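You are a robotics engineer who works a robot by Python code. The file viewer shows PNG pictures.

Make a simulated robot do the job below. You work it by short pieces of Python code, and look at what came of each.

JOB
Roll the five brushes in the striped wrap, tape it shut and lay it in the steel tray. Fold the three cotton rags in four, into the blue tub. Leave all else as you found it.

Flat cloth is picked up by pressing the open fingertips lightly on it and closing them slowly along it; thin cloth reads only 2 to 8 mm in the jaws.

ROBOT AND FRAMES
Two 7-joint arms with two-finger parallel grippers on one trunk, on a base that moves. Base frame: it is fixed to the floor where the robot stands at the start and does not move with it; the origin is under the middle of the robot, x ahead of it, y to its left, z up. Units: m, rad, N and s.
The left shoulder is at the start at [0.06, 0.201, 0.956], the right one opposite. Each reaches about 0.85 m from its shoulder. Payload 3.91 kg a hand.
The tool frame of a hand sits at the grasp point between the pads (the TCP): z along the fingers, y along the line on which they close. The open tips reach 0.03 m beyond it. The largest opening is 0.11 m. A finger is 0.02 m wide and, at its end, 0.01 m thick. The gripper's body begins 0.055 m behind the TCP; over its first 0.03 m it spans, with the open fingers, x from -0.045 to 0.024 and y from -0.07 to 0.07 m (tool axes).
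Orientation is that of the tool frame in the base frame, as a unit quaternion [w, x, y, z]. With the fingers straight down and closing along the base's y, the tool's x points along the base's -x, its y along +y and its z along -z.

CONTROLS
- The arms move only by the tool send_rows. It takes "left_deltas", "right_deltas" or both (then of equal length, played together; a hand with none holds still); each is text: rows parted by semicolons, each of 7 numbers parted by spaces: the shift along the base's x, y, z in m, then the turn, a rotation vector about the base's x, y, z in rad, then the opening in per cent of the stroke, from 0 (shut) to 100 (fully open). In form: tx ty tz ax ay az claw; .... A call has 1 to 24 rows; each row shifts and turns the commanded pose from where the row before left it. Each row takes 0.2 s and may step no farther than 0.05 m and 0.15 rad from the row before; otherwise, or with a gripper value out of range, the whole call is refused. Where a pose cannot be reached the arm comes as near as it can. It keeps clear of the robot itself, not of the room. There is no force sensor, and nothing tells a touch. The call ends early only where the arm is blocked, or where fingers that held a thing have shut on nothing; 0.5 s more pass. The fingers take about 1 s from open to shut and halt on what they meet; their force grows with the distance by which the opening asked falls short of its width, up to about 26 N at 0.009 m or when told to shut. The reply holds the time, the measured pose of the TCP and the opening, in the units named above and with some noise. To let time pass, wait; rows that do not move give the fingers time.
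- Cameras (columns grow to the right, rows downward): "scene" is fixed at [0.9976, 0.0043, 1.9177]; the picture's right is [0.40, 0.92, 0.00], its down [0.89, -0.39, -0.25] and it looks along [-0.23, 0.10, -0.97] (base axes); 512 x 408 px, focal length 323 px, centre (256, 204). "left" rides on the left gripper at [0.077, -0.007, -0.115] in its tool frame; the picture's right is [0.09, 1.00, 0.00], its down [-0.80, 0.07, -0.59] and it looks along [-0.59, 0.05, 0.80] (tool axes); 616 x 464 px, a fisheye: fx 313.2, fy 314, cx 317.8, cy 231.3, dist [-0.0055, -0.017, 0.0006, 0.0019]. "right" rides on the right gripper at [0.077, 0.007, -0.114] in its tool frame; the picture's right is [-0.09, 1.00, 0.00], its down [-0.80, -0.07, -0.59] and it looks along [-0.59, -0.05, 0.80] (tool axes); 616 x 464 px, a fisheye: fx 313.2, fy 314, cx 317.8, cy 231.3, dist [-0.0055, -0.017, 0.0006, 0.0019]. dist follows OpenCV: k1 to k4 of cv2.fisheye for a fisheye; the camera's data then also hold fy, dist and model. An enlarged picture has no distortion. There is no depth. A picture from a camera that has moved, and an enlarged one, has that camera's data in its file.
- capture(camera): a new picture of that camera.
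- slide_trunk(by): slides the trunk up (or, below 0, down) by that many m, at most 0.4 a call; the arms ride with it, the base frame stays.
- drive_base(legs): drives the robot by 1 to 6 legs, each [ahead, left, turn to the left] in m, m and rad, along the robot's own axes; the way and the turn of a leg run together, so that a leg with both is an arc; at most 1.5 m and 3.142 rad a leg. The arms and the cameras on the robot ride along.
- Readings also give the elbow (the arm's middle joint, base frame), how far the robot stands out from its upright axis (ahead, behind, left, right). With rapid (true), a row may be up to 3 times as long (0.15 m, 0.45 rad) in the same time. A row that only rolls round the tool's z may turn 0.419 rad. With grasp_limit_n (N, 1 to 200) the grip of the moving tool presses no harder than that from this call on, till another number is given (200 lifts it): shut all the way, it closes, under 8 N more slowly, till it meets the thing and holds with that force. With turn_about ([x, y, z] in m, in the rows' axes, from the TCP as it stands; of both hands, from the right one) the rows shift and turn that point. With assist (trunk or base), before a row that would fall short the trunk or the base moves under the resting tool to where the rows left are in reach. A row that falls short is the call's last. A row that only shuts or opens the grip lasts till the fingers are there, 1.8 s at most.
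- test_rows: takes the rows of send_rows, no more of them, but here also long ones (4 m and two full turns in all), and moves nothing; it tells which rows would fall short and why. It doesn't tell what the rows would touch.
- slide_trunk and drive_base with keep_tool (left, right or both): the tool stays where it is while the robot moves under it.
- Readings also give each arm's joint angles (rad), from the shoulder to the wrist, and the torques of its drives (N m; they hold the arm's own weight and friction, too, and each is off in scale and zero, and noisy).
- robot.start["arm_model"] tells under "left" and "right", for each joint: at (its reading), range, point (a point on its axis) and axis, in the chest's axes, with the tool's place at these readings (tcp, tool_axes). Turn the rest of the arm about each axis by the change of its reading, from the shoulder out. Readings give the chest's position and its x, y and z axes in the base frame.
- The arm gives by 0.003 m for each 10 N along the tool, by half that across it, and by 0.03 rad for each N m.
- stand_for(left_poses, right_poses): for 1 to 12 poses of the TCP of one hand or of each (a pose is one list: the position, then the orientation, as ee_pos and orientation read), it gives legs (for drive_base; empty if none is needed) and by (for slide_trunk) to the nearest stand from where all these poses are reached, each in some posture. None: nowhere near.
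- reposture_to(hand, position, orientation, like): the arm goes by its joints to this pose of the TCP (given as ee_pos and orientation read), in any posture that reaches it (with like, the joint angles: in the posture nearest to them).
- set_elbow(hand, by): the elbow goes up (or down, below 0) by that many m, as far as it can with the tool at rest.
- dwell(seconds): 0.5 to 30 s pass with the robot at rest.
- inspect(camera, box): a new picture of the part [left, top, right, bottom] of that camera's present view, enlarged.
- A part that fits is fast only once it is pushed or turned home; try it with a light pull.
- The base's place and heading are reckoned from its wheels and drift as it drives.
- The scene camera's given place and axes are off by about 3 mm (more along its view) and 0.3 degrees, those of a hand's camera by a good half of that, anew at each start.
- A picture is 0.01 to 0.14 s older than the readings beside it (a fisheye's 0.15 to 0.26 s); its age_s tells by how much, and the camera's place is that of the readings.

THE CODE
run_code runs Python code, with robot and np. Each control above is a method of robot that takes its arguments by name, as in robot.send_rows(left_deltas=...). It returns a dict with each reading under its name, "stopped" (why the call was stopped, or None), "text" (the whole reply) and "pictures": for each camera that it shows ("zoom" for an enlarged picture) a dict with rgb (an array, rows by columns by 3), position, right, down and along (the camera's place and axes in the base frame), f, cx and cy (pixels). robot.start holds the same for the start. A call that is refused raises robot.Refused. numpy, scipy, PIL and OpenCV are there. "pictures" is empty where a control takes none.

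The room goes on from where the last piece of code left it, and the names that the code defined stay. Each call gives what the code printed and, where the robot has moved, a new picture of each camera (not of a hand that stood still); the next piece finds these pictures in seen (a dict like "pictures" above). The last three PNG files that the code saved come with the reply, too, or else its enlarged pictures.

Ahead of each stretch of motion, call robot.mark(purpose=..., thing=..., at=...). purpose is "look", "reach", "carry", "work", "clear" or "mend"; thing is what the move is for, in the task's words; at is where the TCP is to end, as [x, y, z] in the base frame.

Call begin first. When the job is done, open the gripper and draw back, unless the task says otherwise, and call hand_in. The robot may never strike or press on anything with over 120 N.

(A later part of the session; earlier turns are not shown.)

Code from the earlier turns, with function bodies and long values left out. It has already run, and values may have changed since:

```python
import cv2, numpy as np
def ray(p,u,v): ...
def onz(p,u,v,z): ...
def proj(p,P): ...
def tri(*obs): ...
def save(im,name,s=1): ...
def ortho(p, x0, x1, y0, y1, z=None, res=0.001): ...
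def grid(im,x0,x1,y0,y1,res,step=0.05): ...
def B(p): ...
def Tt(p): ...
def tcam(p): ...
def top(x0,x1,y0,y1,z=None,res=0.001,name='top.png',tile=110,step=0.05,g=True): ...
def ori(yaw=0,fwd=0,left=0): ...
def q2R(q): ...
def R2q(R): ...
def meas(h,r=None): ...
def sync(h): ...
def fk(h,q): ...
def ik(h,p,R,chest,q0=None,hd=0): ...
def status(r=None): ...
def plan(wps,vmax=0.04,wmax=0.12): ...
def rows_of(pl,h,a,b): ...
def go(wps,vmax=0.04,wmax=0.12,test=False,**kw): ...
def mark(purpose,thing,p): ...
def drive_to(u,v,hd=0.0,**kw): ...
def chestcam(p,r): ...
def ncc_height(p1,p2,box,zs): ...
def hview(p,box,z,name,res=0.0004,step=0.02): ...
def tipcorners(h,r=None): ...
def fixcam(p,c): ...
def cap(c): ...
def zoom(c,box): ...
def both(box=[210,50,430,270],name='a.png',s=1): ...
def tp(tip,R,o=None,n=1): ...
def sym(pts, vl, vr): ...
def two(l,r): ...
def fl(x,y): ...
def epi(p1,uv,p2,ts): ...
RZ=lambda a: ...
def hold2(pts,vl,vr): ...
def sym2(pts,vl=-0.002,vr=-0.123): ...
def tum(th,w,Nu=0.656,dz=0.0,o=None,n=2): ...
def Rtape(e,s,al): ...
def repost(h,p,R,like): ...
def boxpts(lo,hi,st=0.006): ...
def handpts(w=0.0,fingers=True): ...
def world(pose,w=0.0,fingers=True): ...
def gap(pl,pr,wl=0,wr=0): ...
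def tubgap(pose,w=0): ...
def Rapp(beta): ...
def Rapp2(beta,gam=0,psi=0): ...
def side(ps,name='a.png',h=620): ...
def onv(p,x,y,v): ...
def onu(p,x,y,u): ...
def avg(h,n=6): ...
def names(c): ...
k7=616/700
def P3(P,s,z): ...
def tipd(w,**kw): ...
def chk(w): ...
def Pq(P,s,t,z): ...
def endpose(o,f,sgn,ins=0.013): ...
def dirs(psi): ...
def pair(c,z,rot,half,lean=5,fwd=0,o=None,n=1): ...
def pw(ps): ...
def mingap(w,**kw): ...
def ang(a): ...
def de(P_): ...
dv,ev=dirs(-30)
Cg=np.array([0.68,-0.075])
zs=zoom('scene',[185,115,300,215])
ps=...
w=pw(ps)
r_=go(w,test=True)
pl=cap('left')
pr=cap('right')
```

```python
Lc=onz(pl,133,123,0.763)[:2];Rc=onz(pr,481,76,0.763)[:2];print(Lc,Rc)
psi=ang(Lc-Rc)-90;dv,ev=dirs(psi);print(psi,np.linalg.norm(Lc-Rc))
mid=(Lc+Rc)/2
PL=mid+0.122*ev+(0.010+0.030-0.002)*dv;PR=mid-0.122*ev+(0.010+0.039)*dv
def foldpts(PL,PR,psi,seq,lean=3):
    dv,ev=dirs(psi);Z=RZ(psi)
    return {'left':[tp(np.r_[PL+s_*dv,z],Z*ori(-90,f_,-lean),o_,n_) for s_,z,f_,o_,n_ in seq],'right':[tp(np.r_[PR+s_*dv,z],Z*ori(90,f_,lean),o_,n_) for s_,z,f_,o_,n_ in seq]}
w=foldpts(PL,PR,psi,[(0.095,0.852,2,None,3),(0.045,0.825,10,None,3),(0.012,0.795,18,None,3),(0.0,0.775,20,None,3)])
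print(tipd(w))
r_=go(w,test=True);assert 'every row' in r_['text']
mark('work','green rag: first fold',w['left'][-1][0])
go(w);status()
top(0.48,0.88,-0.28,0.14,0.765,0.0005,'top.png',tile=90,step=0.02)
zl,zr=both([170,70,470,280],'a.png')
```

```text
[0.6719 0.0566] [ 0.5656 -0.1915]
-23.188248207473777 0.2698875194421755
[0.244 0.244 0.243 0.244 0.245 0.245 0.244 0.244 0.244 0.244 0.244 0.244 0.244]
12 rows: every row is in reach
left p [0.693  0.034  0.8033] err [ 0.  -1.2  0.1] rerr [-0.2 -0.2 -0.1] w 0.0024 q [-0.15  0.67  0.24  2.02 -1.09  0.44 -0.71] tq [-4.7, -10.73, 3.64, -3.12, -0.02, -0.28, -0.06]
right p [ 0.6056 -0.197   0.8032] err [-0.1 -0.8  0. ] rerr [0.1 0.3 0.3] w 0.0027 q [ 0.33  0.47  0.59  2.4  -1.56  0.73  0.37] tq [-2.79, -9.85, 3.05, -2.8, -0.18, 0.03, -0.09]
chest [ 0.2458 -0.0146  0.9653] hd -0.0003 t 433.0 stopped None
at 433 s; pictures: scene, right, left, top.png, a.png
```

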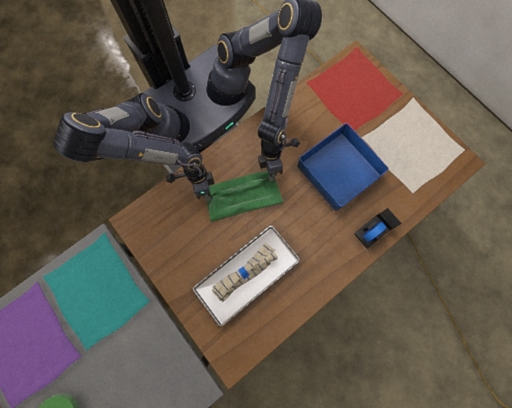

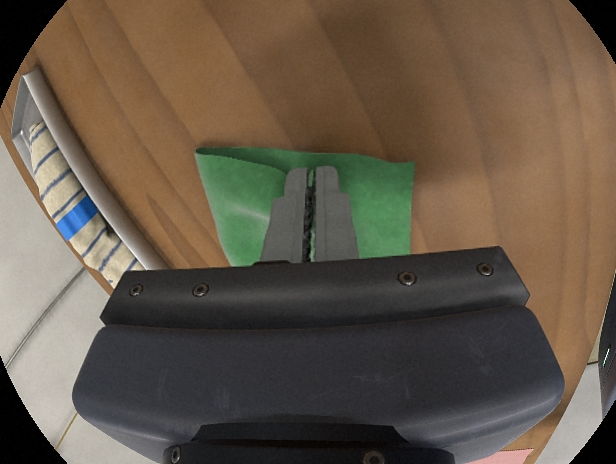

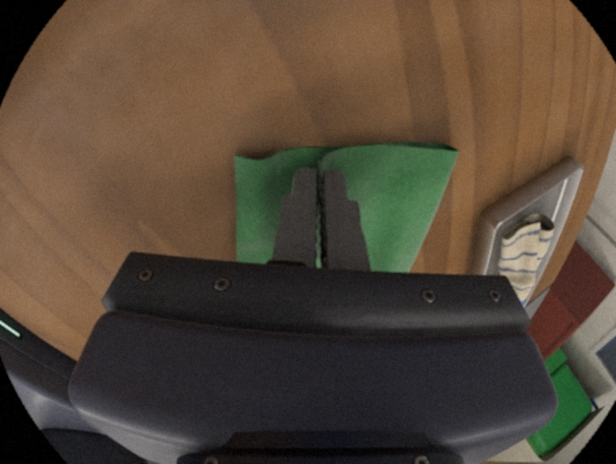

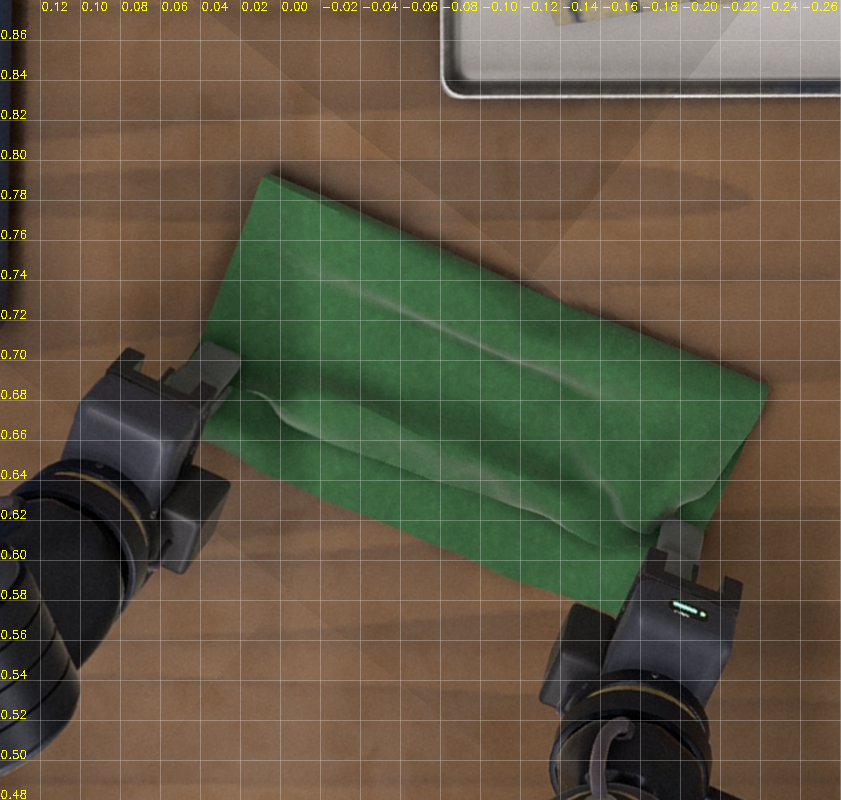

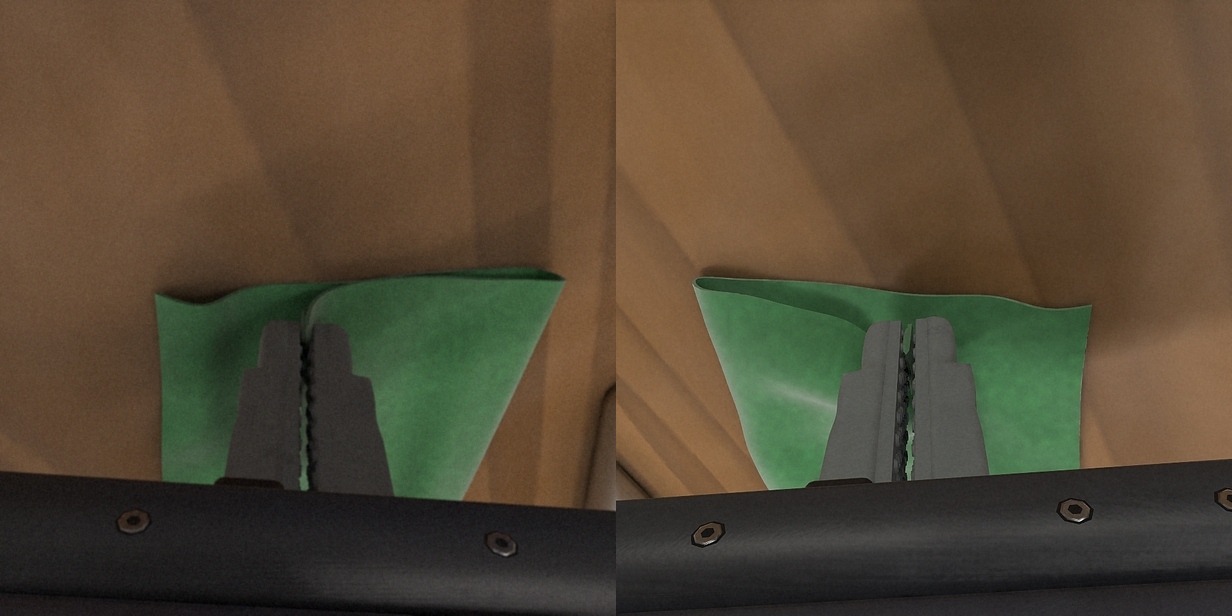

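```python
PR2=PR-0.005*ev
w=foldpts(PL,PR2,psi,[(0.0,0.774,20,None,1),(-0.002,0.775,20,0.018,2),(-0.022,0.773,12,0.02,2),(-0.052,0.774,4,0.022,3),(-0.045,0.81,0,0.04,2)])
mark('clear','green rag: first fold',w['left'][-1][0])
try: go(w)
except RuntimeError: sync('left');sync('right')
status()
top(0.48,0.88,-0.28,0.14,0.765,0.0005,'top.png',tile=90,step=0.02)
zl,zr=both([170,70,500,280],'a.png')
```

```text
left p [0.6609 0.0483 0.8405] err [-0.1 -0.6  0.5] rerr [-0.3 -0.2 -0.1] w 0.0394 q [-0.04  0.66  0.46  1.86 -0.68  0.95 -1.06] tq [-5.16, -10.73, 4.53, -3.79, 0.09, -0.07, -0.1]
right p [ 0.5718 -0.1877  0.8405] err [-0.  -0.5  0.5] rerr [-0.2 -0.2  0. ] w 0.0405 q [ 0.53  0.36  0.81  2.28 -0.79  0.84 -0.32] tq [-3.16, -8.77, 2.92, -3.94, -0.07, -0.07, -0.01]
chest [ 0.2457 -0.0144  0.9653] hd -0.0003 t 435.4 stopped None
at 435 s; pictures: scene, right, left, top.png, a.png
```

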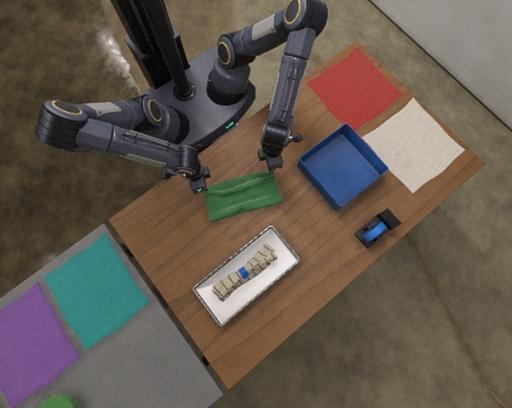

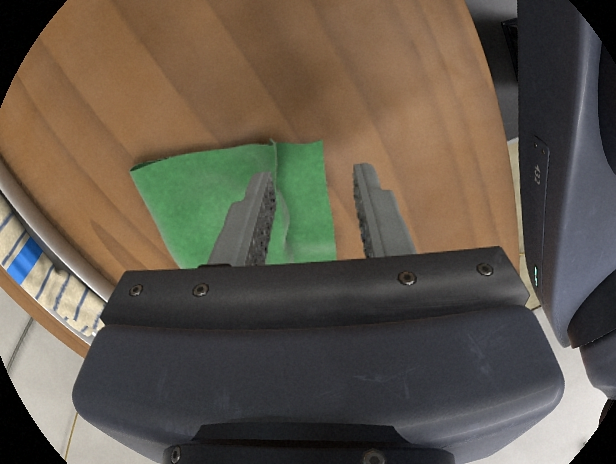

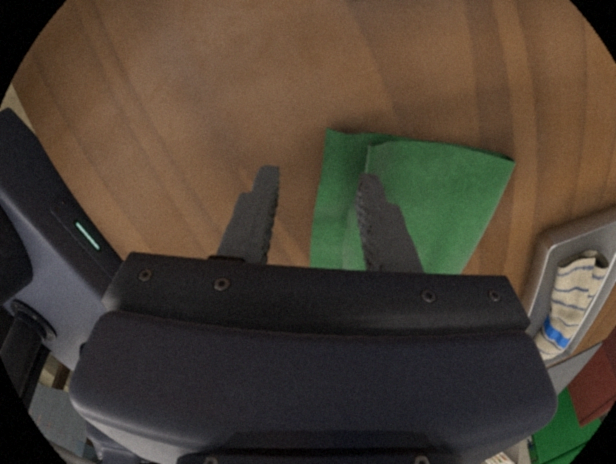

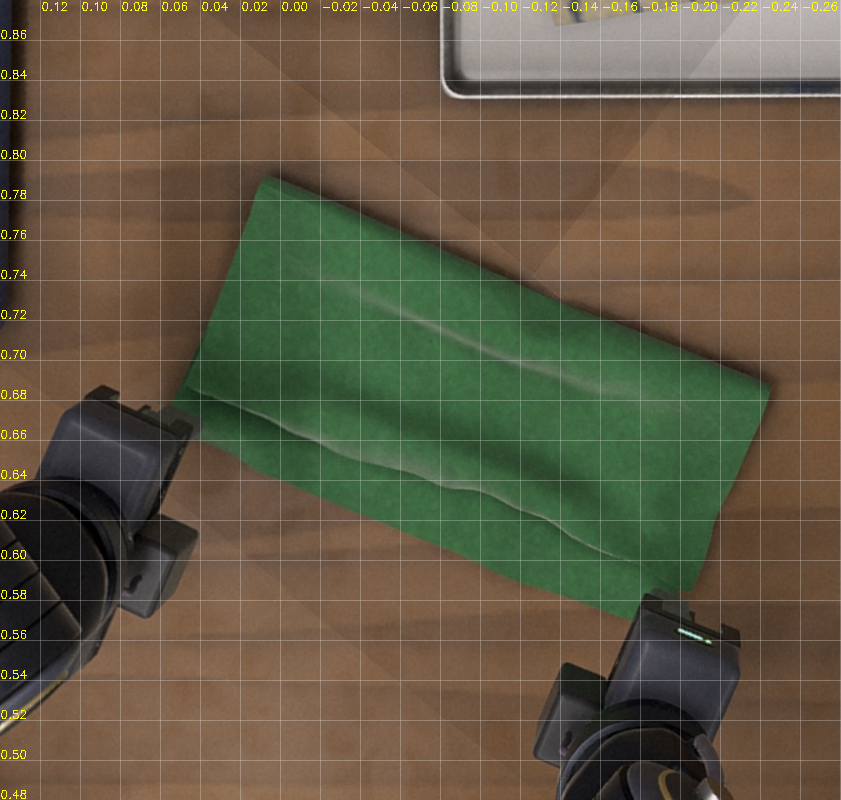

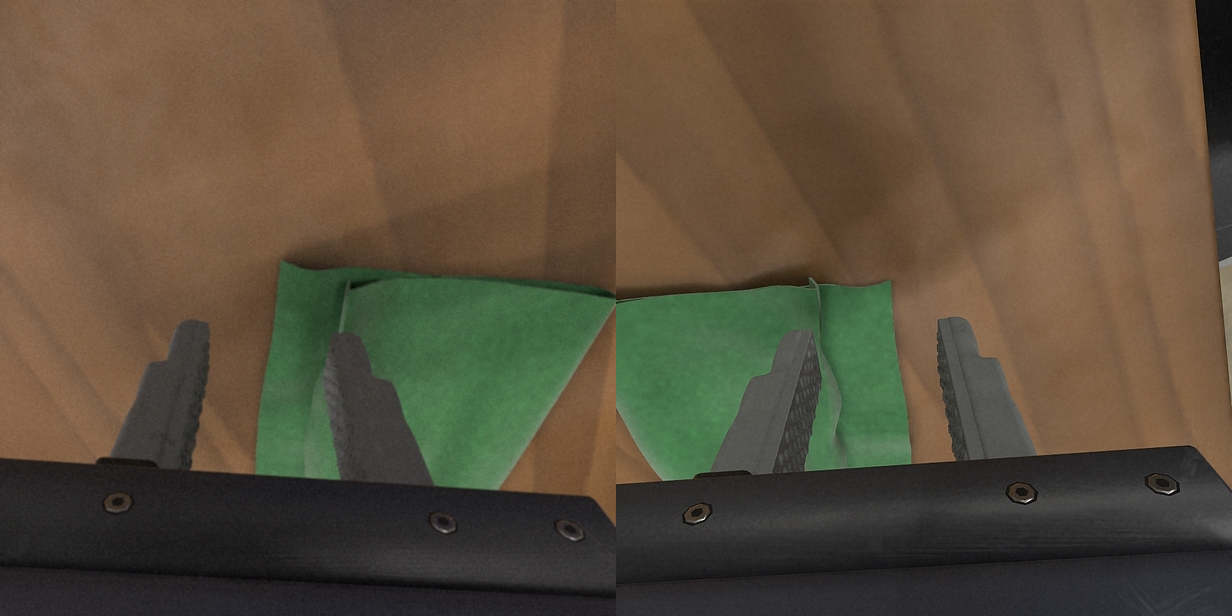

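```python
z3=zoom('left',[320,115,400,195]);z4=zoom('right',[245,120,335,210]);side([z3,z4],h=700)
z5=zoom('scene',[200,165,290,225]);save(z5['rgb'],'b.png',2.2)
```

```text
at 435 s; pictures: a.png, b.png
```

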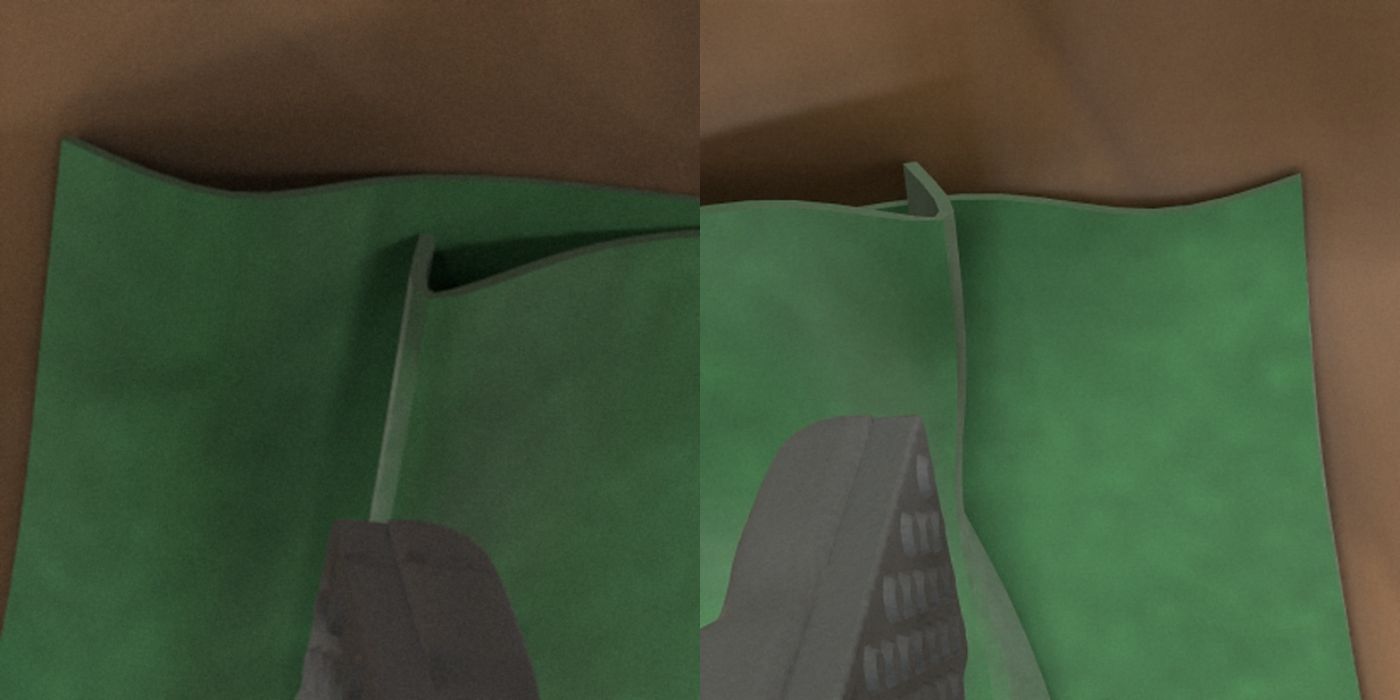

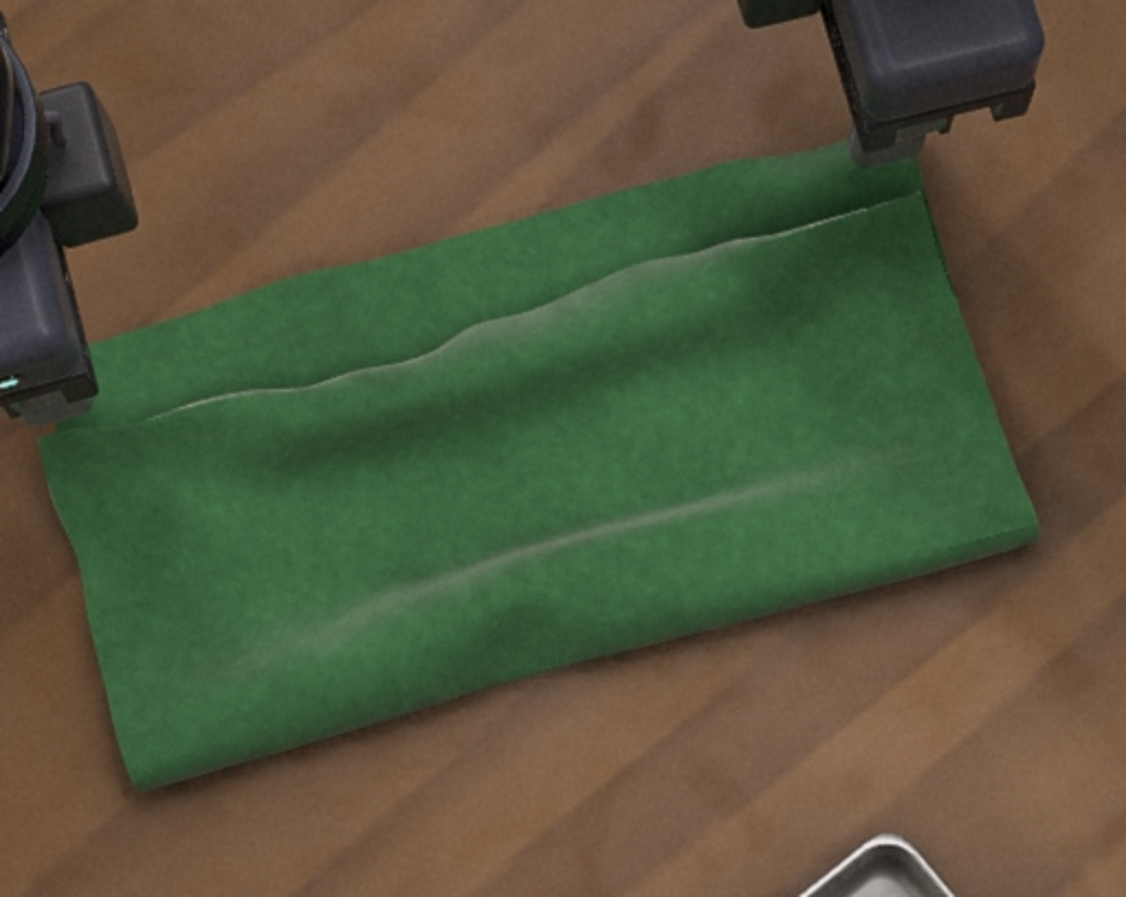

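```python
aL3=onz(z3,428*k7,290*k7,0.772)[:2];aR3=onz(z4,250*k7,212*k7,0.772)[:2]
bL3=onz(z3,62*k7,137*k7,0.763)[:2];bR3=onz(z4,600*k7,174*k7,0.763)[:2]
for n_,P_ in dict(aL=aL3,aR=aR3,bL=bL3,bR=bR3).items(): print(n_,P_.round(4),'d %.4f e %.4f'%((P_-mid)@dv,(P_-mid)@ev))
QL=aL3-0.011*ev;QR=aR3+0.011*ev
w=foldpts(QL,QR,psi,[(0.001,0.785,0,0.028,2),(0.001,0.7655,0,0.028,3),(0.007,0.7655,0,0.0,3),(0.007,0.7655,0,None,2)],lean=0)
mark('mend','green rag: untuck the hem',w['left'][1][0])
go(w,grasp_limit_n=8);status()
w=foldpts(QL,QR,psi,[(0.006,0.778,-10,None,2),(0.002,0.780,-26,None,3)],lean=0)
go(w);status()
z3=zoom('left',[260,110,400,250]);z4=zoom('right',[235,110,375,250]);side([z3,z4],h=700)
```

```text
aL [0.694  0.0425] d 0.0259 e 0.1306
aR [ 0.5905 -0.2036] d 0.0276 e -0.1363
bL [0.6703 0.0591] d -0.0025 e 0.1366
bR [ 0.565  -0.1893] d -0.0014 e -0.1332
left p [0.6961 0.0289 0.796 ] err [ 0.  -0.7  0.5] rerr [-0.  -0.3 -0.1] w 0.0031 q [-0.12  0.83  0.37  1.74 -0.78  0.92 -1.  ] tq [-5.59, -11.86, 4.5, -3.01, -0.03, -0.18, 0.0]
right p [ 0.6013 -0.1968  0.795 ] err [ 0.  -0.6 -0.5] rerr [-0.2 -0.1  0.3] w 0.0027 q [ 0.46  0.56  0.67  2.19 -1.01  0.85 -0.2 ] tq [-3.5, -11.29, 3.57, -2.64, 0.02, -0.11, -0.04]
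chest [ 0.2461 -0.0146  0.9655] hd -0.0003 t 438.1 stopped None
left p [0.7042 0.0264 0.8078] err [0.5 0.  0.8] rerr [-0.1 -0.4 -0. ] w 0.0027 q [-0.16  1.07  0.38  1.3  -0.58  1.51 -1.19] tq [-7.1, -14.06, 4.2, -3.21, 0.09, 0.37, 0.0]
right p [ 0.6088 -0.2001  0.807 ] err [ 0.  -0.7  0. ] rerr [ 0.2 -0.   0.2] w 0.0027 q [ 0.57  0.75  0.74  1.87 -0.61  1.24 -0.6 ] tq [-4.23, -14.18, 4.91, -2.59, 0.42, 0.25, -0.03]
chest [ 0.2464 -0.0148  0.9655] hd -0.0003 t 440.4 stopped None
at 440 s; pictures: scene, right, left, a.png
```

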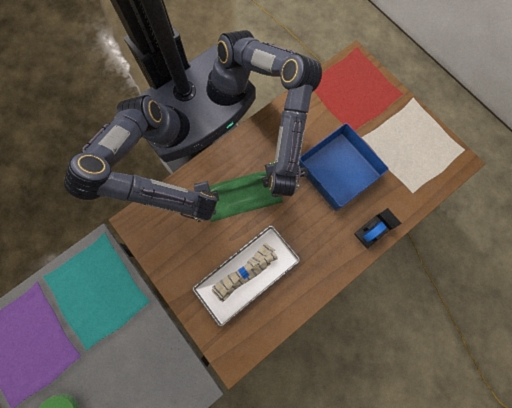

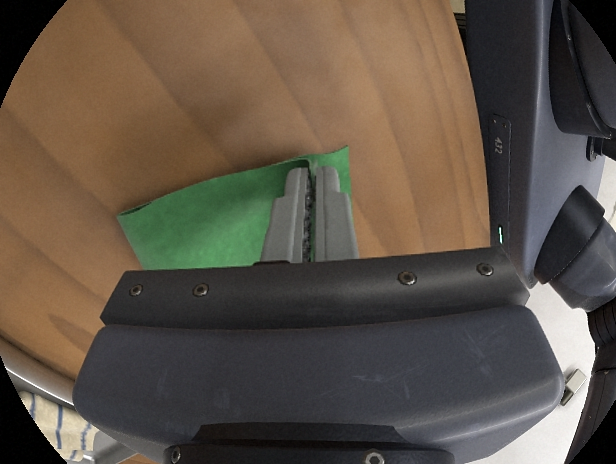

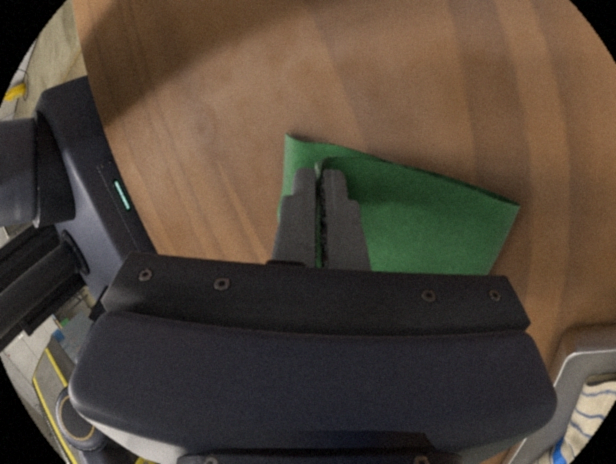

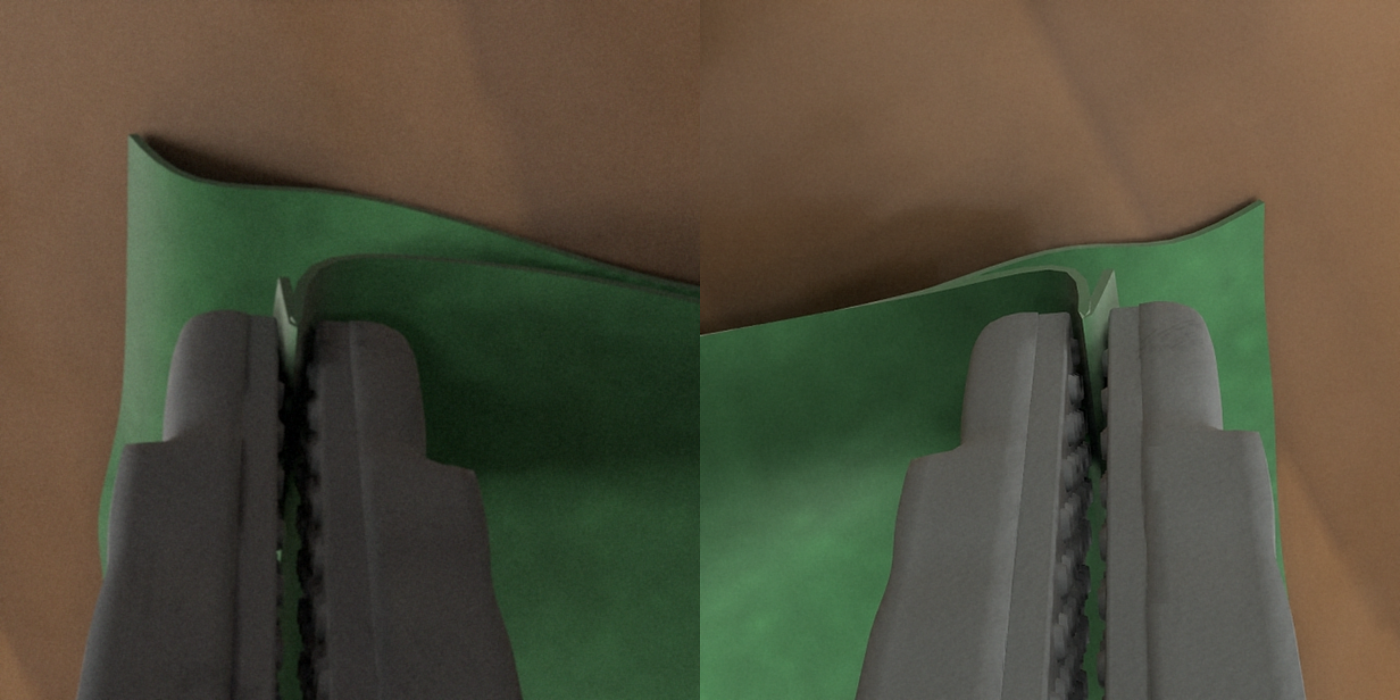

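```python
c26,s26=np.cos(np.radians(26)),np.sin(np.radians(26))
w=foldpts(QL,QR,psi,[(0.003,0.7715,-26,None,2),(0.003-0.012*c26,0.7715+0.012*s26,-26,0.026,3),(0.003-0.012*c26,0.7715+0.012*s26,-26,0.026,1),(0.008,0.81,-15,0.04,3)],lean=0)
mark('clear','green rag: first fold',w['left'][-1][0])
try: go(w,grasp_limit_n=20)
except RuntimeError: sync('left');sync('right')
status()
z3=zoom('left',[230,70,400,240]);z4=zoom('right',[235,70,405,240]);side([z3,z4],h=700)
top(0.48,0.88,-0.28,0.14,0.765,0.0005,'top.png',tile=90,step=0.02)
```

```text
left p [0.7047 0.0262 0.8397] err [0.6 0.1 0.7] rerr [-0.  -0.3  0. ] w 0.0401 q [-0.15  0.91  0.41  1.45 -0.61  1.35 -1.15] tq [-6.58, -12.76, 3.98, -4.05, 0.07, 0.23, -0.01]
right p [ 0.6096 -0.2014  0.8395] err [ 0.3 -1.7  0.5] rerr [ 0.2 -0.2  0.2] w 0.0405 q [ 0.57  0.58  0.81  1.97 -0.66  1.16 -0.53] tq [-3.92, -11.76, 4.37, -3.24, 0.17, 0.05, 0.0]
chest [ 0.2462 -0.0148  0.9649] hd -0.0003 t 442.8 stopped None
at 443 s; pictures: scene, right, left, a.png, top.png
```

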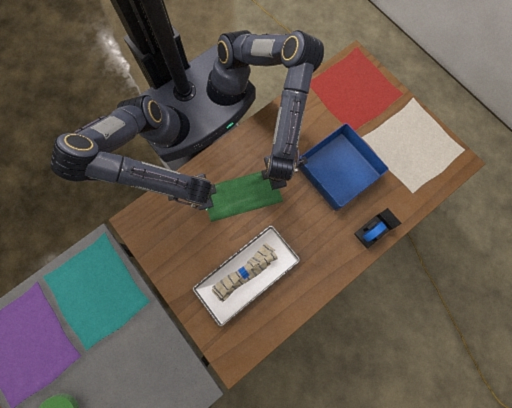

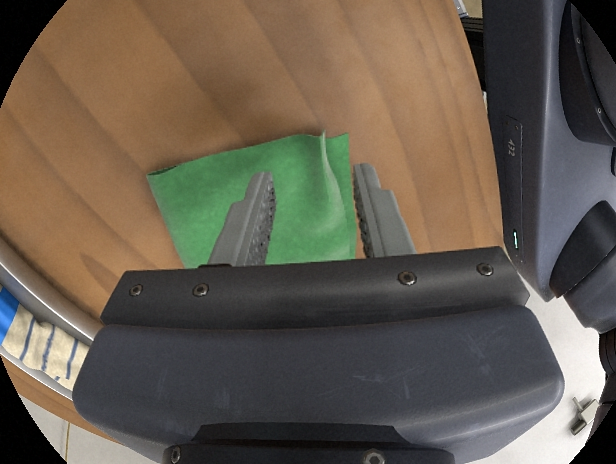

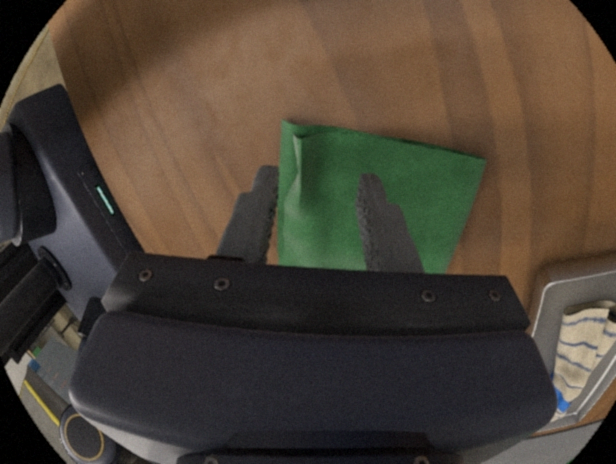

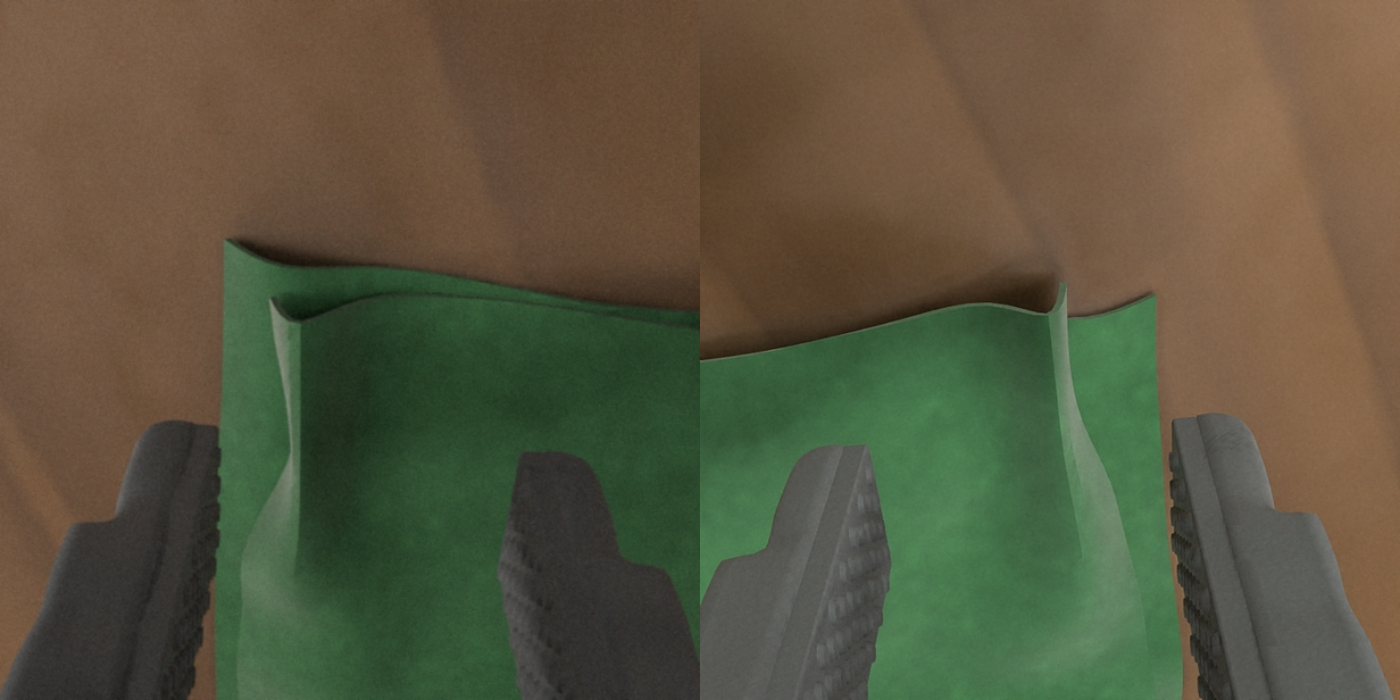

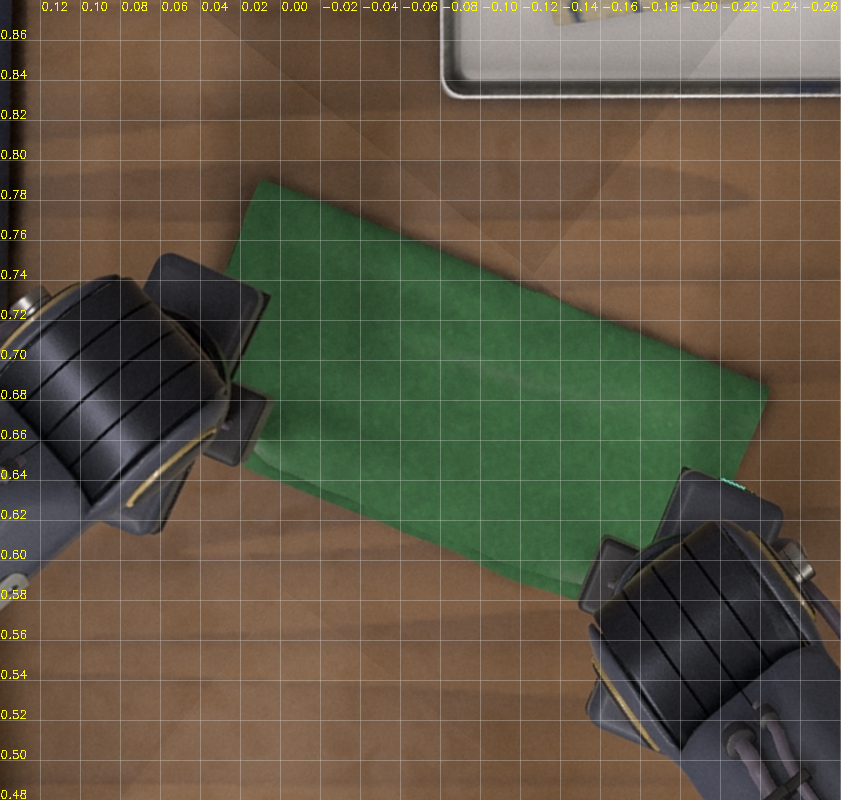

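```python
Cp=mid+0.060*dv;rot=psi+90
ps=[pair(mid+0.045*dv,0.82,psi+12,0.115,1,fwd=-8,o=0.05,n=2),pair(Cp,0.822,psi+48,0.09,2,o=0.06),pair(Cp,0.795,rot,0.057,3,o=0.07)]
w=pw(ps);print(mingap(w))
r_=go(w,test=True);assert 'every row' in r_['text']
mark('reach','green rag: middle line',w['left'][-1][0])
go(w);status()
pl=cap('left');pr=cap('right')
z3=zoom('left',[230,90,410,230]);z4=zoom('right',[225,90,405,230]);side([z3,z4],h=600)
```

```text
0.0082
16 rows: every row is in reach
left p [ 0.6206 -0.0674  0.8253] err [0.6 0.6 0.3] rerr [ 0.5 -0.2 -0.1] w 0.07 q [-0.65  0.78  0.08  1.82 -0.49  0.8   0.68] tq [-4.23, -11.11, 2.36, -3.87, -0.06, -0.11, -0.07]
right p [ 0.7279 -0.1153  0.8249] err [ 0.2 -1.2 -0.1] rerr [0.1 0.1 0.1] w 0.07 q [ 0.34  0.97  0.94  1.62 -1.07  1.32 -1.78] tq [-5.11, -16.3, 6.05, -2.79, 0.1, -0.13, -0.01]
chest [ 0.2462 -0.0148  0.9648] hd -0.0003 t 446.6 stopped None
at 447 s; pictures: scene, right, left, a.png
```

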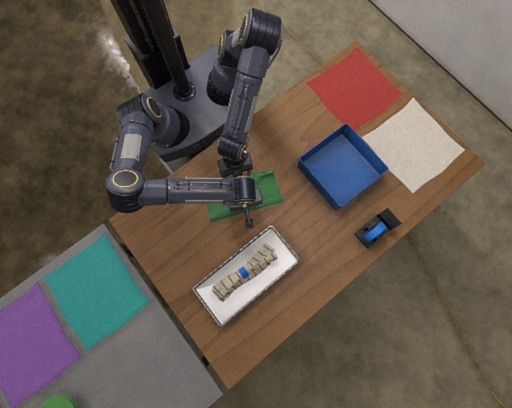

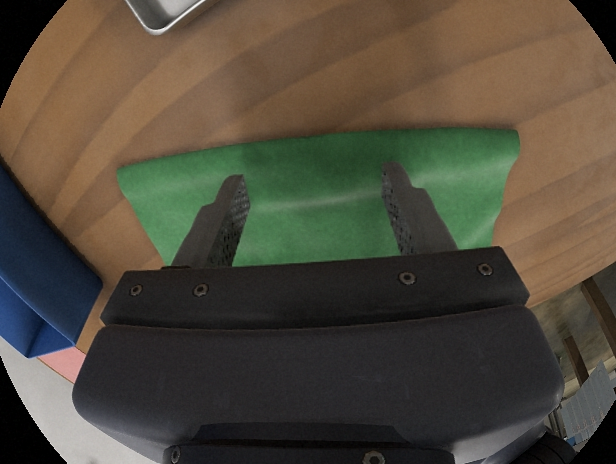

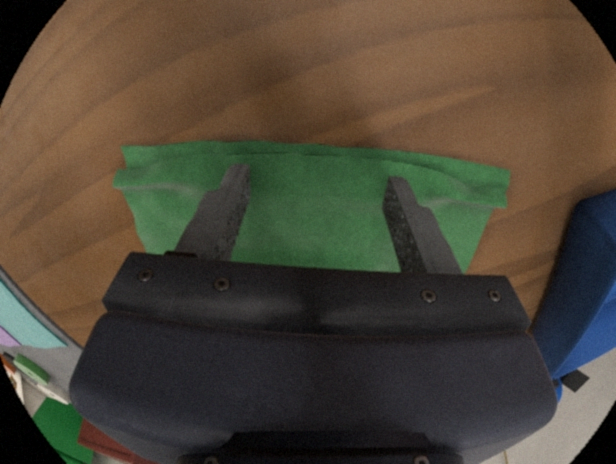

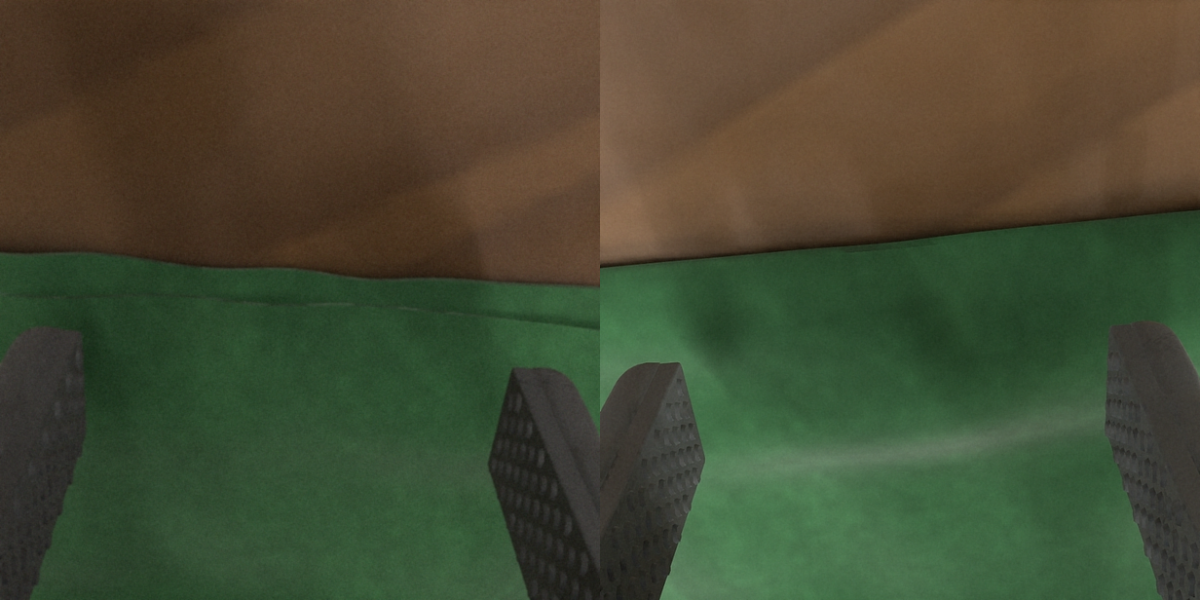

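```python
k6=616/600
K=dict(b1=onz(z3,60*k6,253*k6,0.763),b2=onz(z3,300*k6,269*k6,0.763),b3=onz(z3,540*k6,282*k6,0.763),t1=onz(z3,60*k6,296*k6,0.765),t2=onz(z3,300*k6,304*k6,0.765),t3=onz(z3,540*k6,320*k6,0.765),
 bR=onz(pl,121,147,0.763),bL=onz(pl,511,171,0.763),tR=onz(pl,114,175,0.764),fL=onz(pr,117,170,0.767),fR=onz(pr,518,130,0.767),fm=onz(z4,300*k6,241*k6,0.767))
for n_,P_ in K.items(): print(n_,P_.round(4),'d %.4f e %.4f'%((P_[:2]-mid)@dv,(P_[:2]-mid)@ev))
```

```text
b1 [ 0.5955 -0.1064  0.763 ] d -0.0060 e -0.0450
b2 [ 0.6131 -0.064   0.763 ] d -0.0065 e 0.0009
b3 [ 0.6306 -0.0204  0.763 ] d -0.0077 e 0.0478
t1 [ 0.6027 -0.1097  0.765 ] d 0.0019 e -0.0452
t2 [ 0.6191 -0.066   0.765 ] d -0.0002 e 0.0014
t3 [ 0.6375 -0.0219  0.765 ] d -0.0007 e 0.0492
bR [ 0.5637 -0.1896  0.763 ] d -0.0025 e -0.1340
bL [0.6676 0.0612 0.763 ] d -0.0057 e 0.1374
tR [ 0.5788 -0.2089  0.764 ] d 0.0190 e -0.1458
fL [0.7924 0.0058 0.767 ] d 0.1308 e 0.1357
fR [ 0.6908 -0.2446  0.767 ] d 0.1360 e -0.1345
fm [ 0.7409 -0.1226  0.767 ] d 0.1340 e -0.0027
at 447 s; pictures: none, as the robot has not moved
```

```python
def midpair(dL_,dR_,e0,z,o,n,lean=0): 
    return pair(mid+(dL_+dR_)/2*dv+e0*ev,z,psi+90,(dR_-dL_)/2,lean,o=o,n=n)
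ps=[midpair(-0.003,0.120,0.001,0.772,0.07,2,1),midpair(-0.003,0.120,0.001,0.7600,0.07,2),midpair(-0.003,0.120,0.001,0.7600,0.07,1),midpair(-0.003,0.120,0.001,0.7602,0.0,9)]
w=pw(ps)
mark('work','green rag: second fold',w['left'][-1][0])
go(w,grasp_limit_n=15);status()
z3=zoom('left',[250,110,390,250]);z4=zoom('right',[240,110,380,250]);side([z3,z4],h=600)
```

```text
left p [ 0.6169 -0.0656  0.7929] err [ 0.5 -0.3  2.7] rerr [-0.3 -0.1  0.1] w 0.0105 q [-0.62  0.85  0.07  1.82 -0.48  0.76  0.67] tq [-2.95, -8.53, 0.48, -2.08, -0.02, 0.23, -0.04]
right p [ 0.7296 -0.1142  0.7921] err [ 0.1 -0.4  1.9] rerr [-0.  -0.   0.1] w 0.0041 q [ 0.33  1.01  0.87  1.67 -1.16  1.23 -1.72] tq [-4.67, -14.12, 4.93, -2.37, -0.14, -0.19, -0.02]
chest [ 0.2457 -0.0148  0.9648] hd -0.0003 t 454.9 stopped None
at 455 s; pictures: scene, right, left, a.png
```

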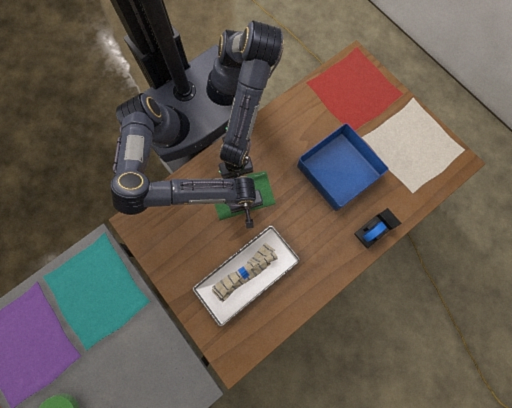

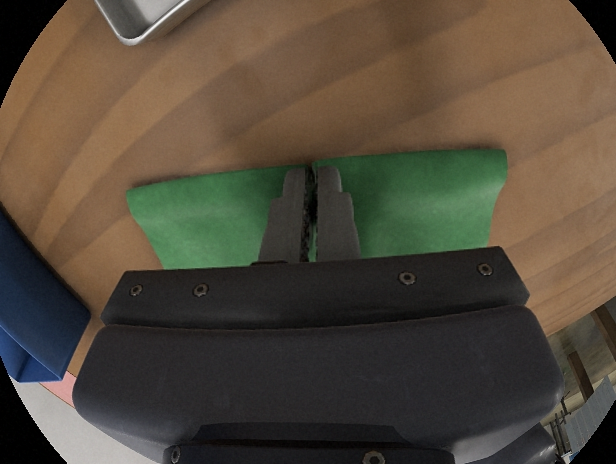

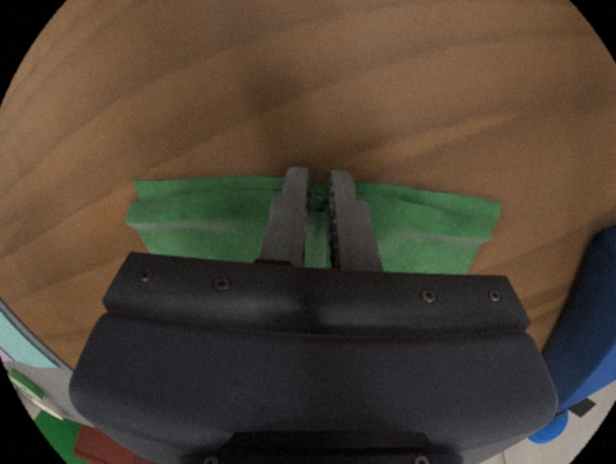

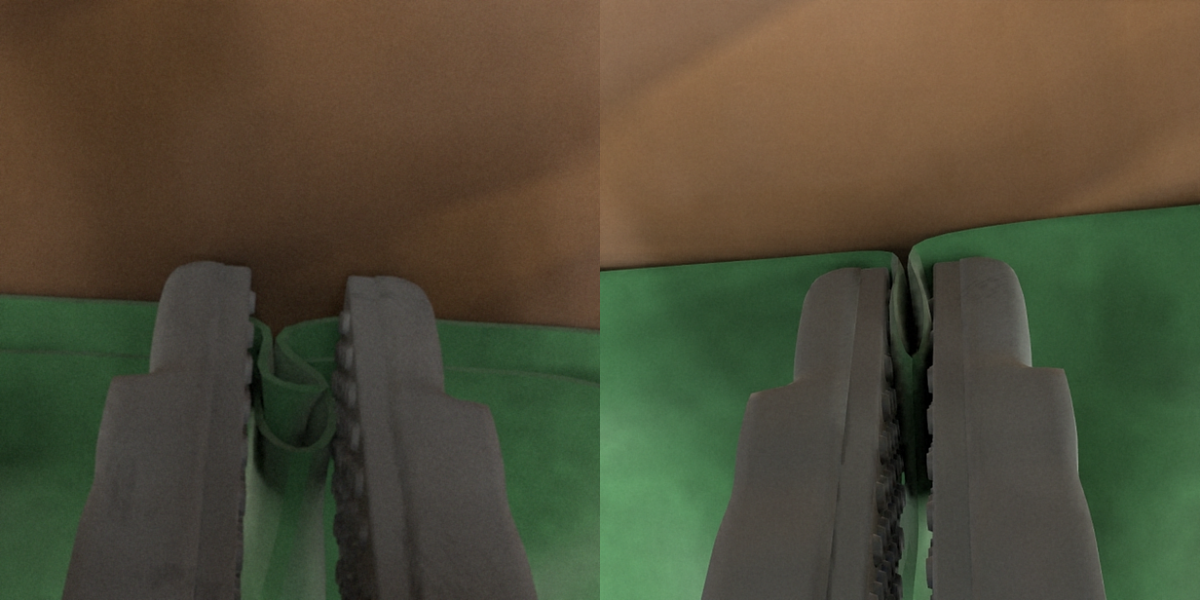

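```python
w=pw([midpair(-0.003,0.120,0.001,0.7625,0.0,2),midpair(-0.003,0.120,0.001,0.7635,0.0,2)])
go(w,grasp_limit_n=20);status()
z3=zoom('left',[250,110,390,250]);z4=zoom('right',[240,110,380,250]);side([z3,z4],h=500)
```

```text
left p [ 0.617  -0.0649  0.7939] err [0.5 0.4 0.4] rerr [ 0.3 -0.1  0.2] w 0.0078 q [-0.62  0.85  0.07  1.81 -0.48  0.76  0.67] tq [-4.62, -11.05, 1.75, -2.64, -0.01, 0.14, 0.02]
right p [ 0.7293 -0.1148  0.7928] err [-0.2 -1.1 -0.7] rerr [-0.1  0.1  0.1] w 0.0041 q [ 0.33  1.    0.87  1.67 -1.16  1.23 -1.72] tq [-5.19, -16.25, 5.78, -2.97, -0.29, -0.11, -0.03]
chest [ 0.2461 -0.0148  0.9647] hd -0.0003 t 456.0 stopped None
at 456 s; pictures: scene, a.png
```

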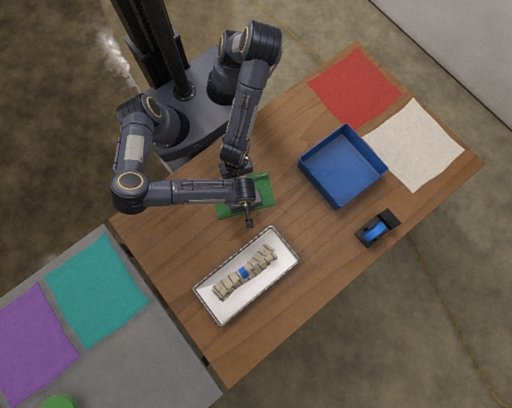

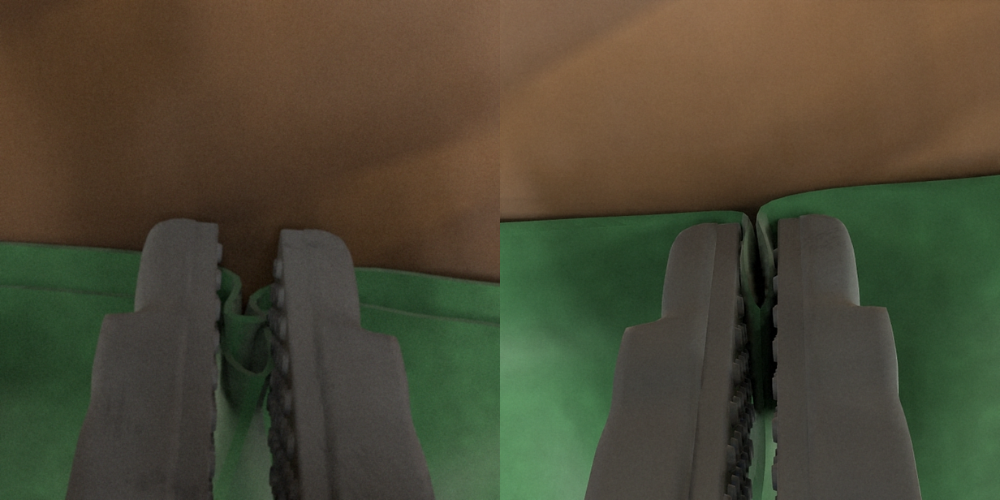

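```python
w=pw([midpair(-0.003,0.120,0.001,0.775,None,2),midpair(-0.003,0.120,0.001,0.815,None,4,1)])
go(w);status()
z3=zoom('left',[200,60,440,260]);z4=zoom('right',[190,60,430,260]);side([z3,z4],h=600)
```

```text
left p [ 0.6165 -0.0649  0.8454] err [0.5 0.2 0.4] rerr [ 0.  -0.2  0.1] w 0.0037 q [-0.64  0.74  0.1   1.8  -0.44  0.88  0.65] tq [-4.75, -10.5, 2.24, -3.27, 0.23, 0.41, -0.02]
right p [ 0.7299 -0.1156  0.8442] err [-0.  -1.7 -0.8] rerr [0.3 0.  0.2] w 0.0041 q [ 0.33  0.93  0.96  1.63 -1.06  1.33 -1.77] tq [-4.7, -15.8, 6.06, -4.18, -0.48, -0.18, -0.05]
chest [ 0.2462 -0.0149  0.9646] hd -0.0003 t 457.6 stopped None
at 458 s; pictures: scene, right, left, a.png
```

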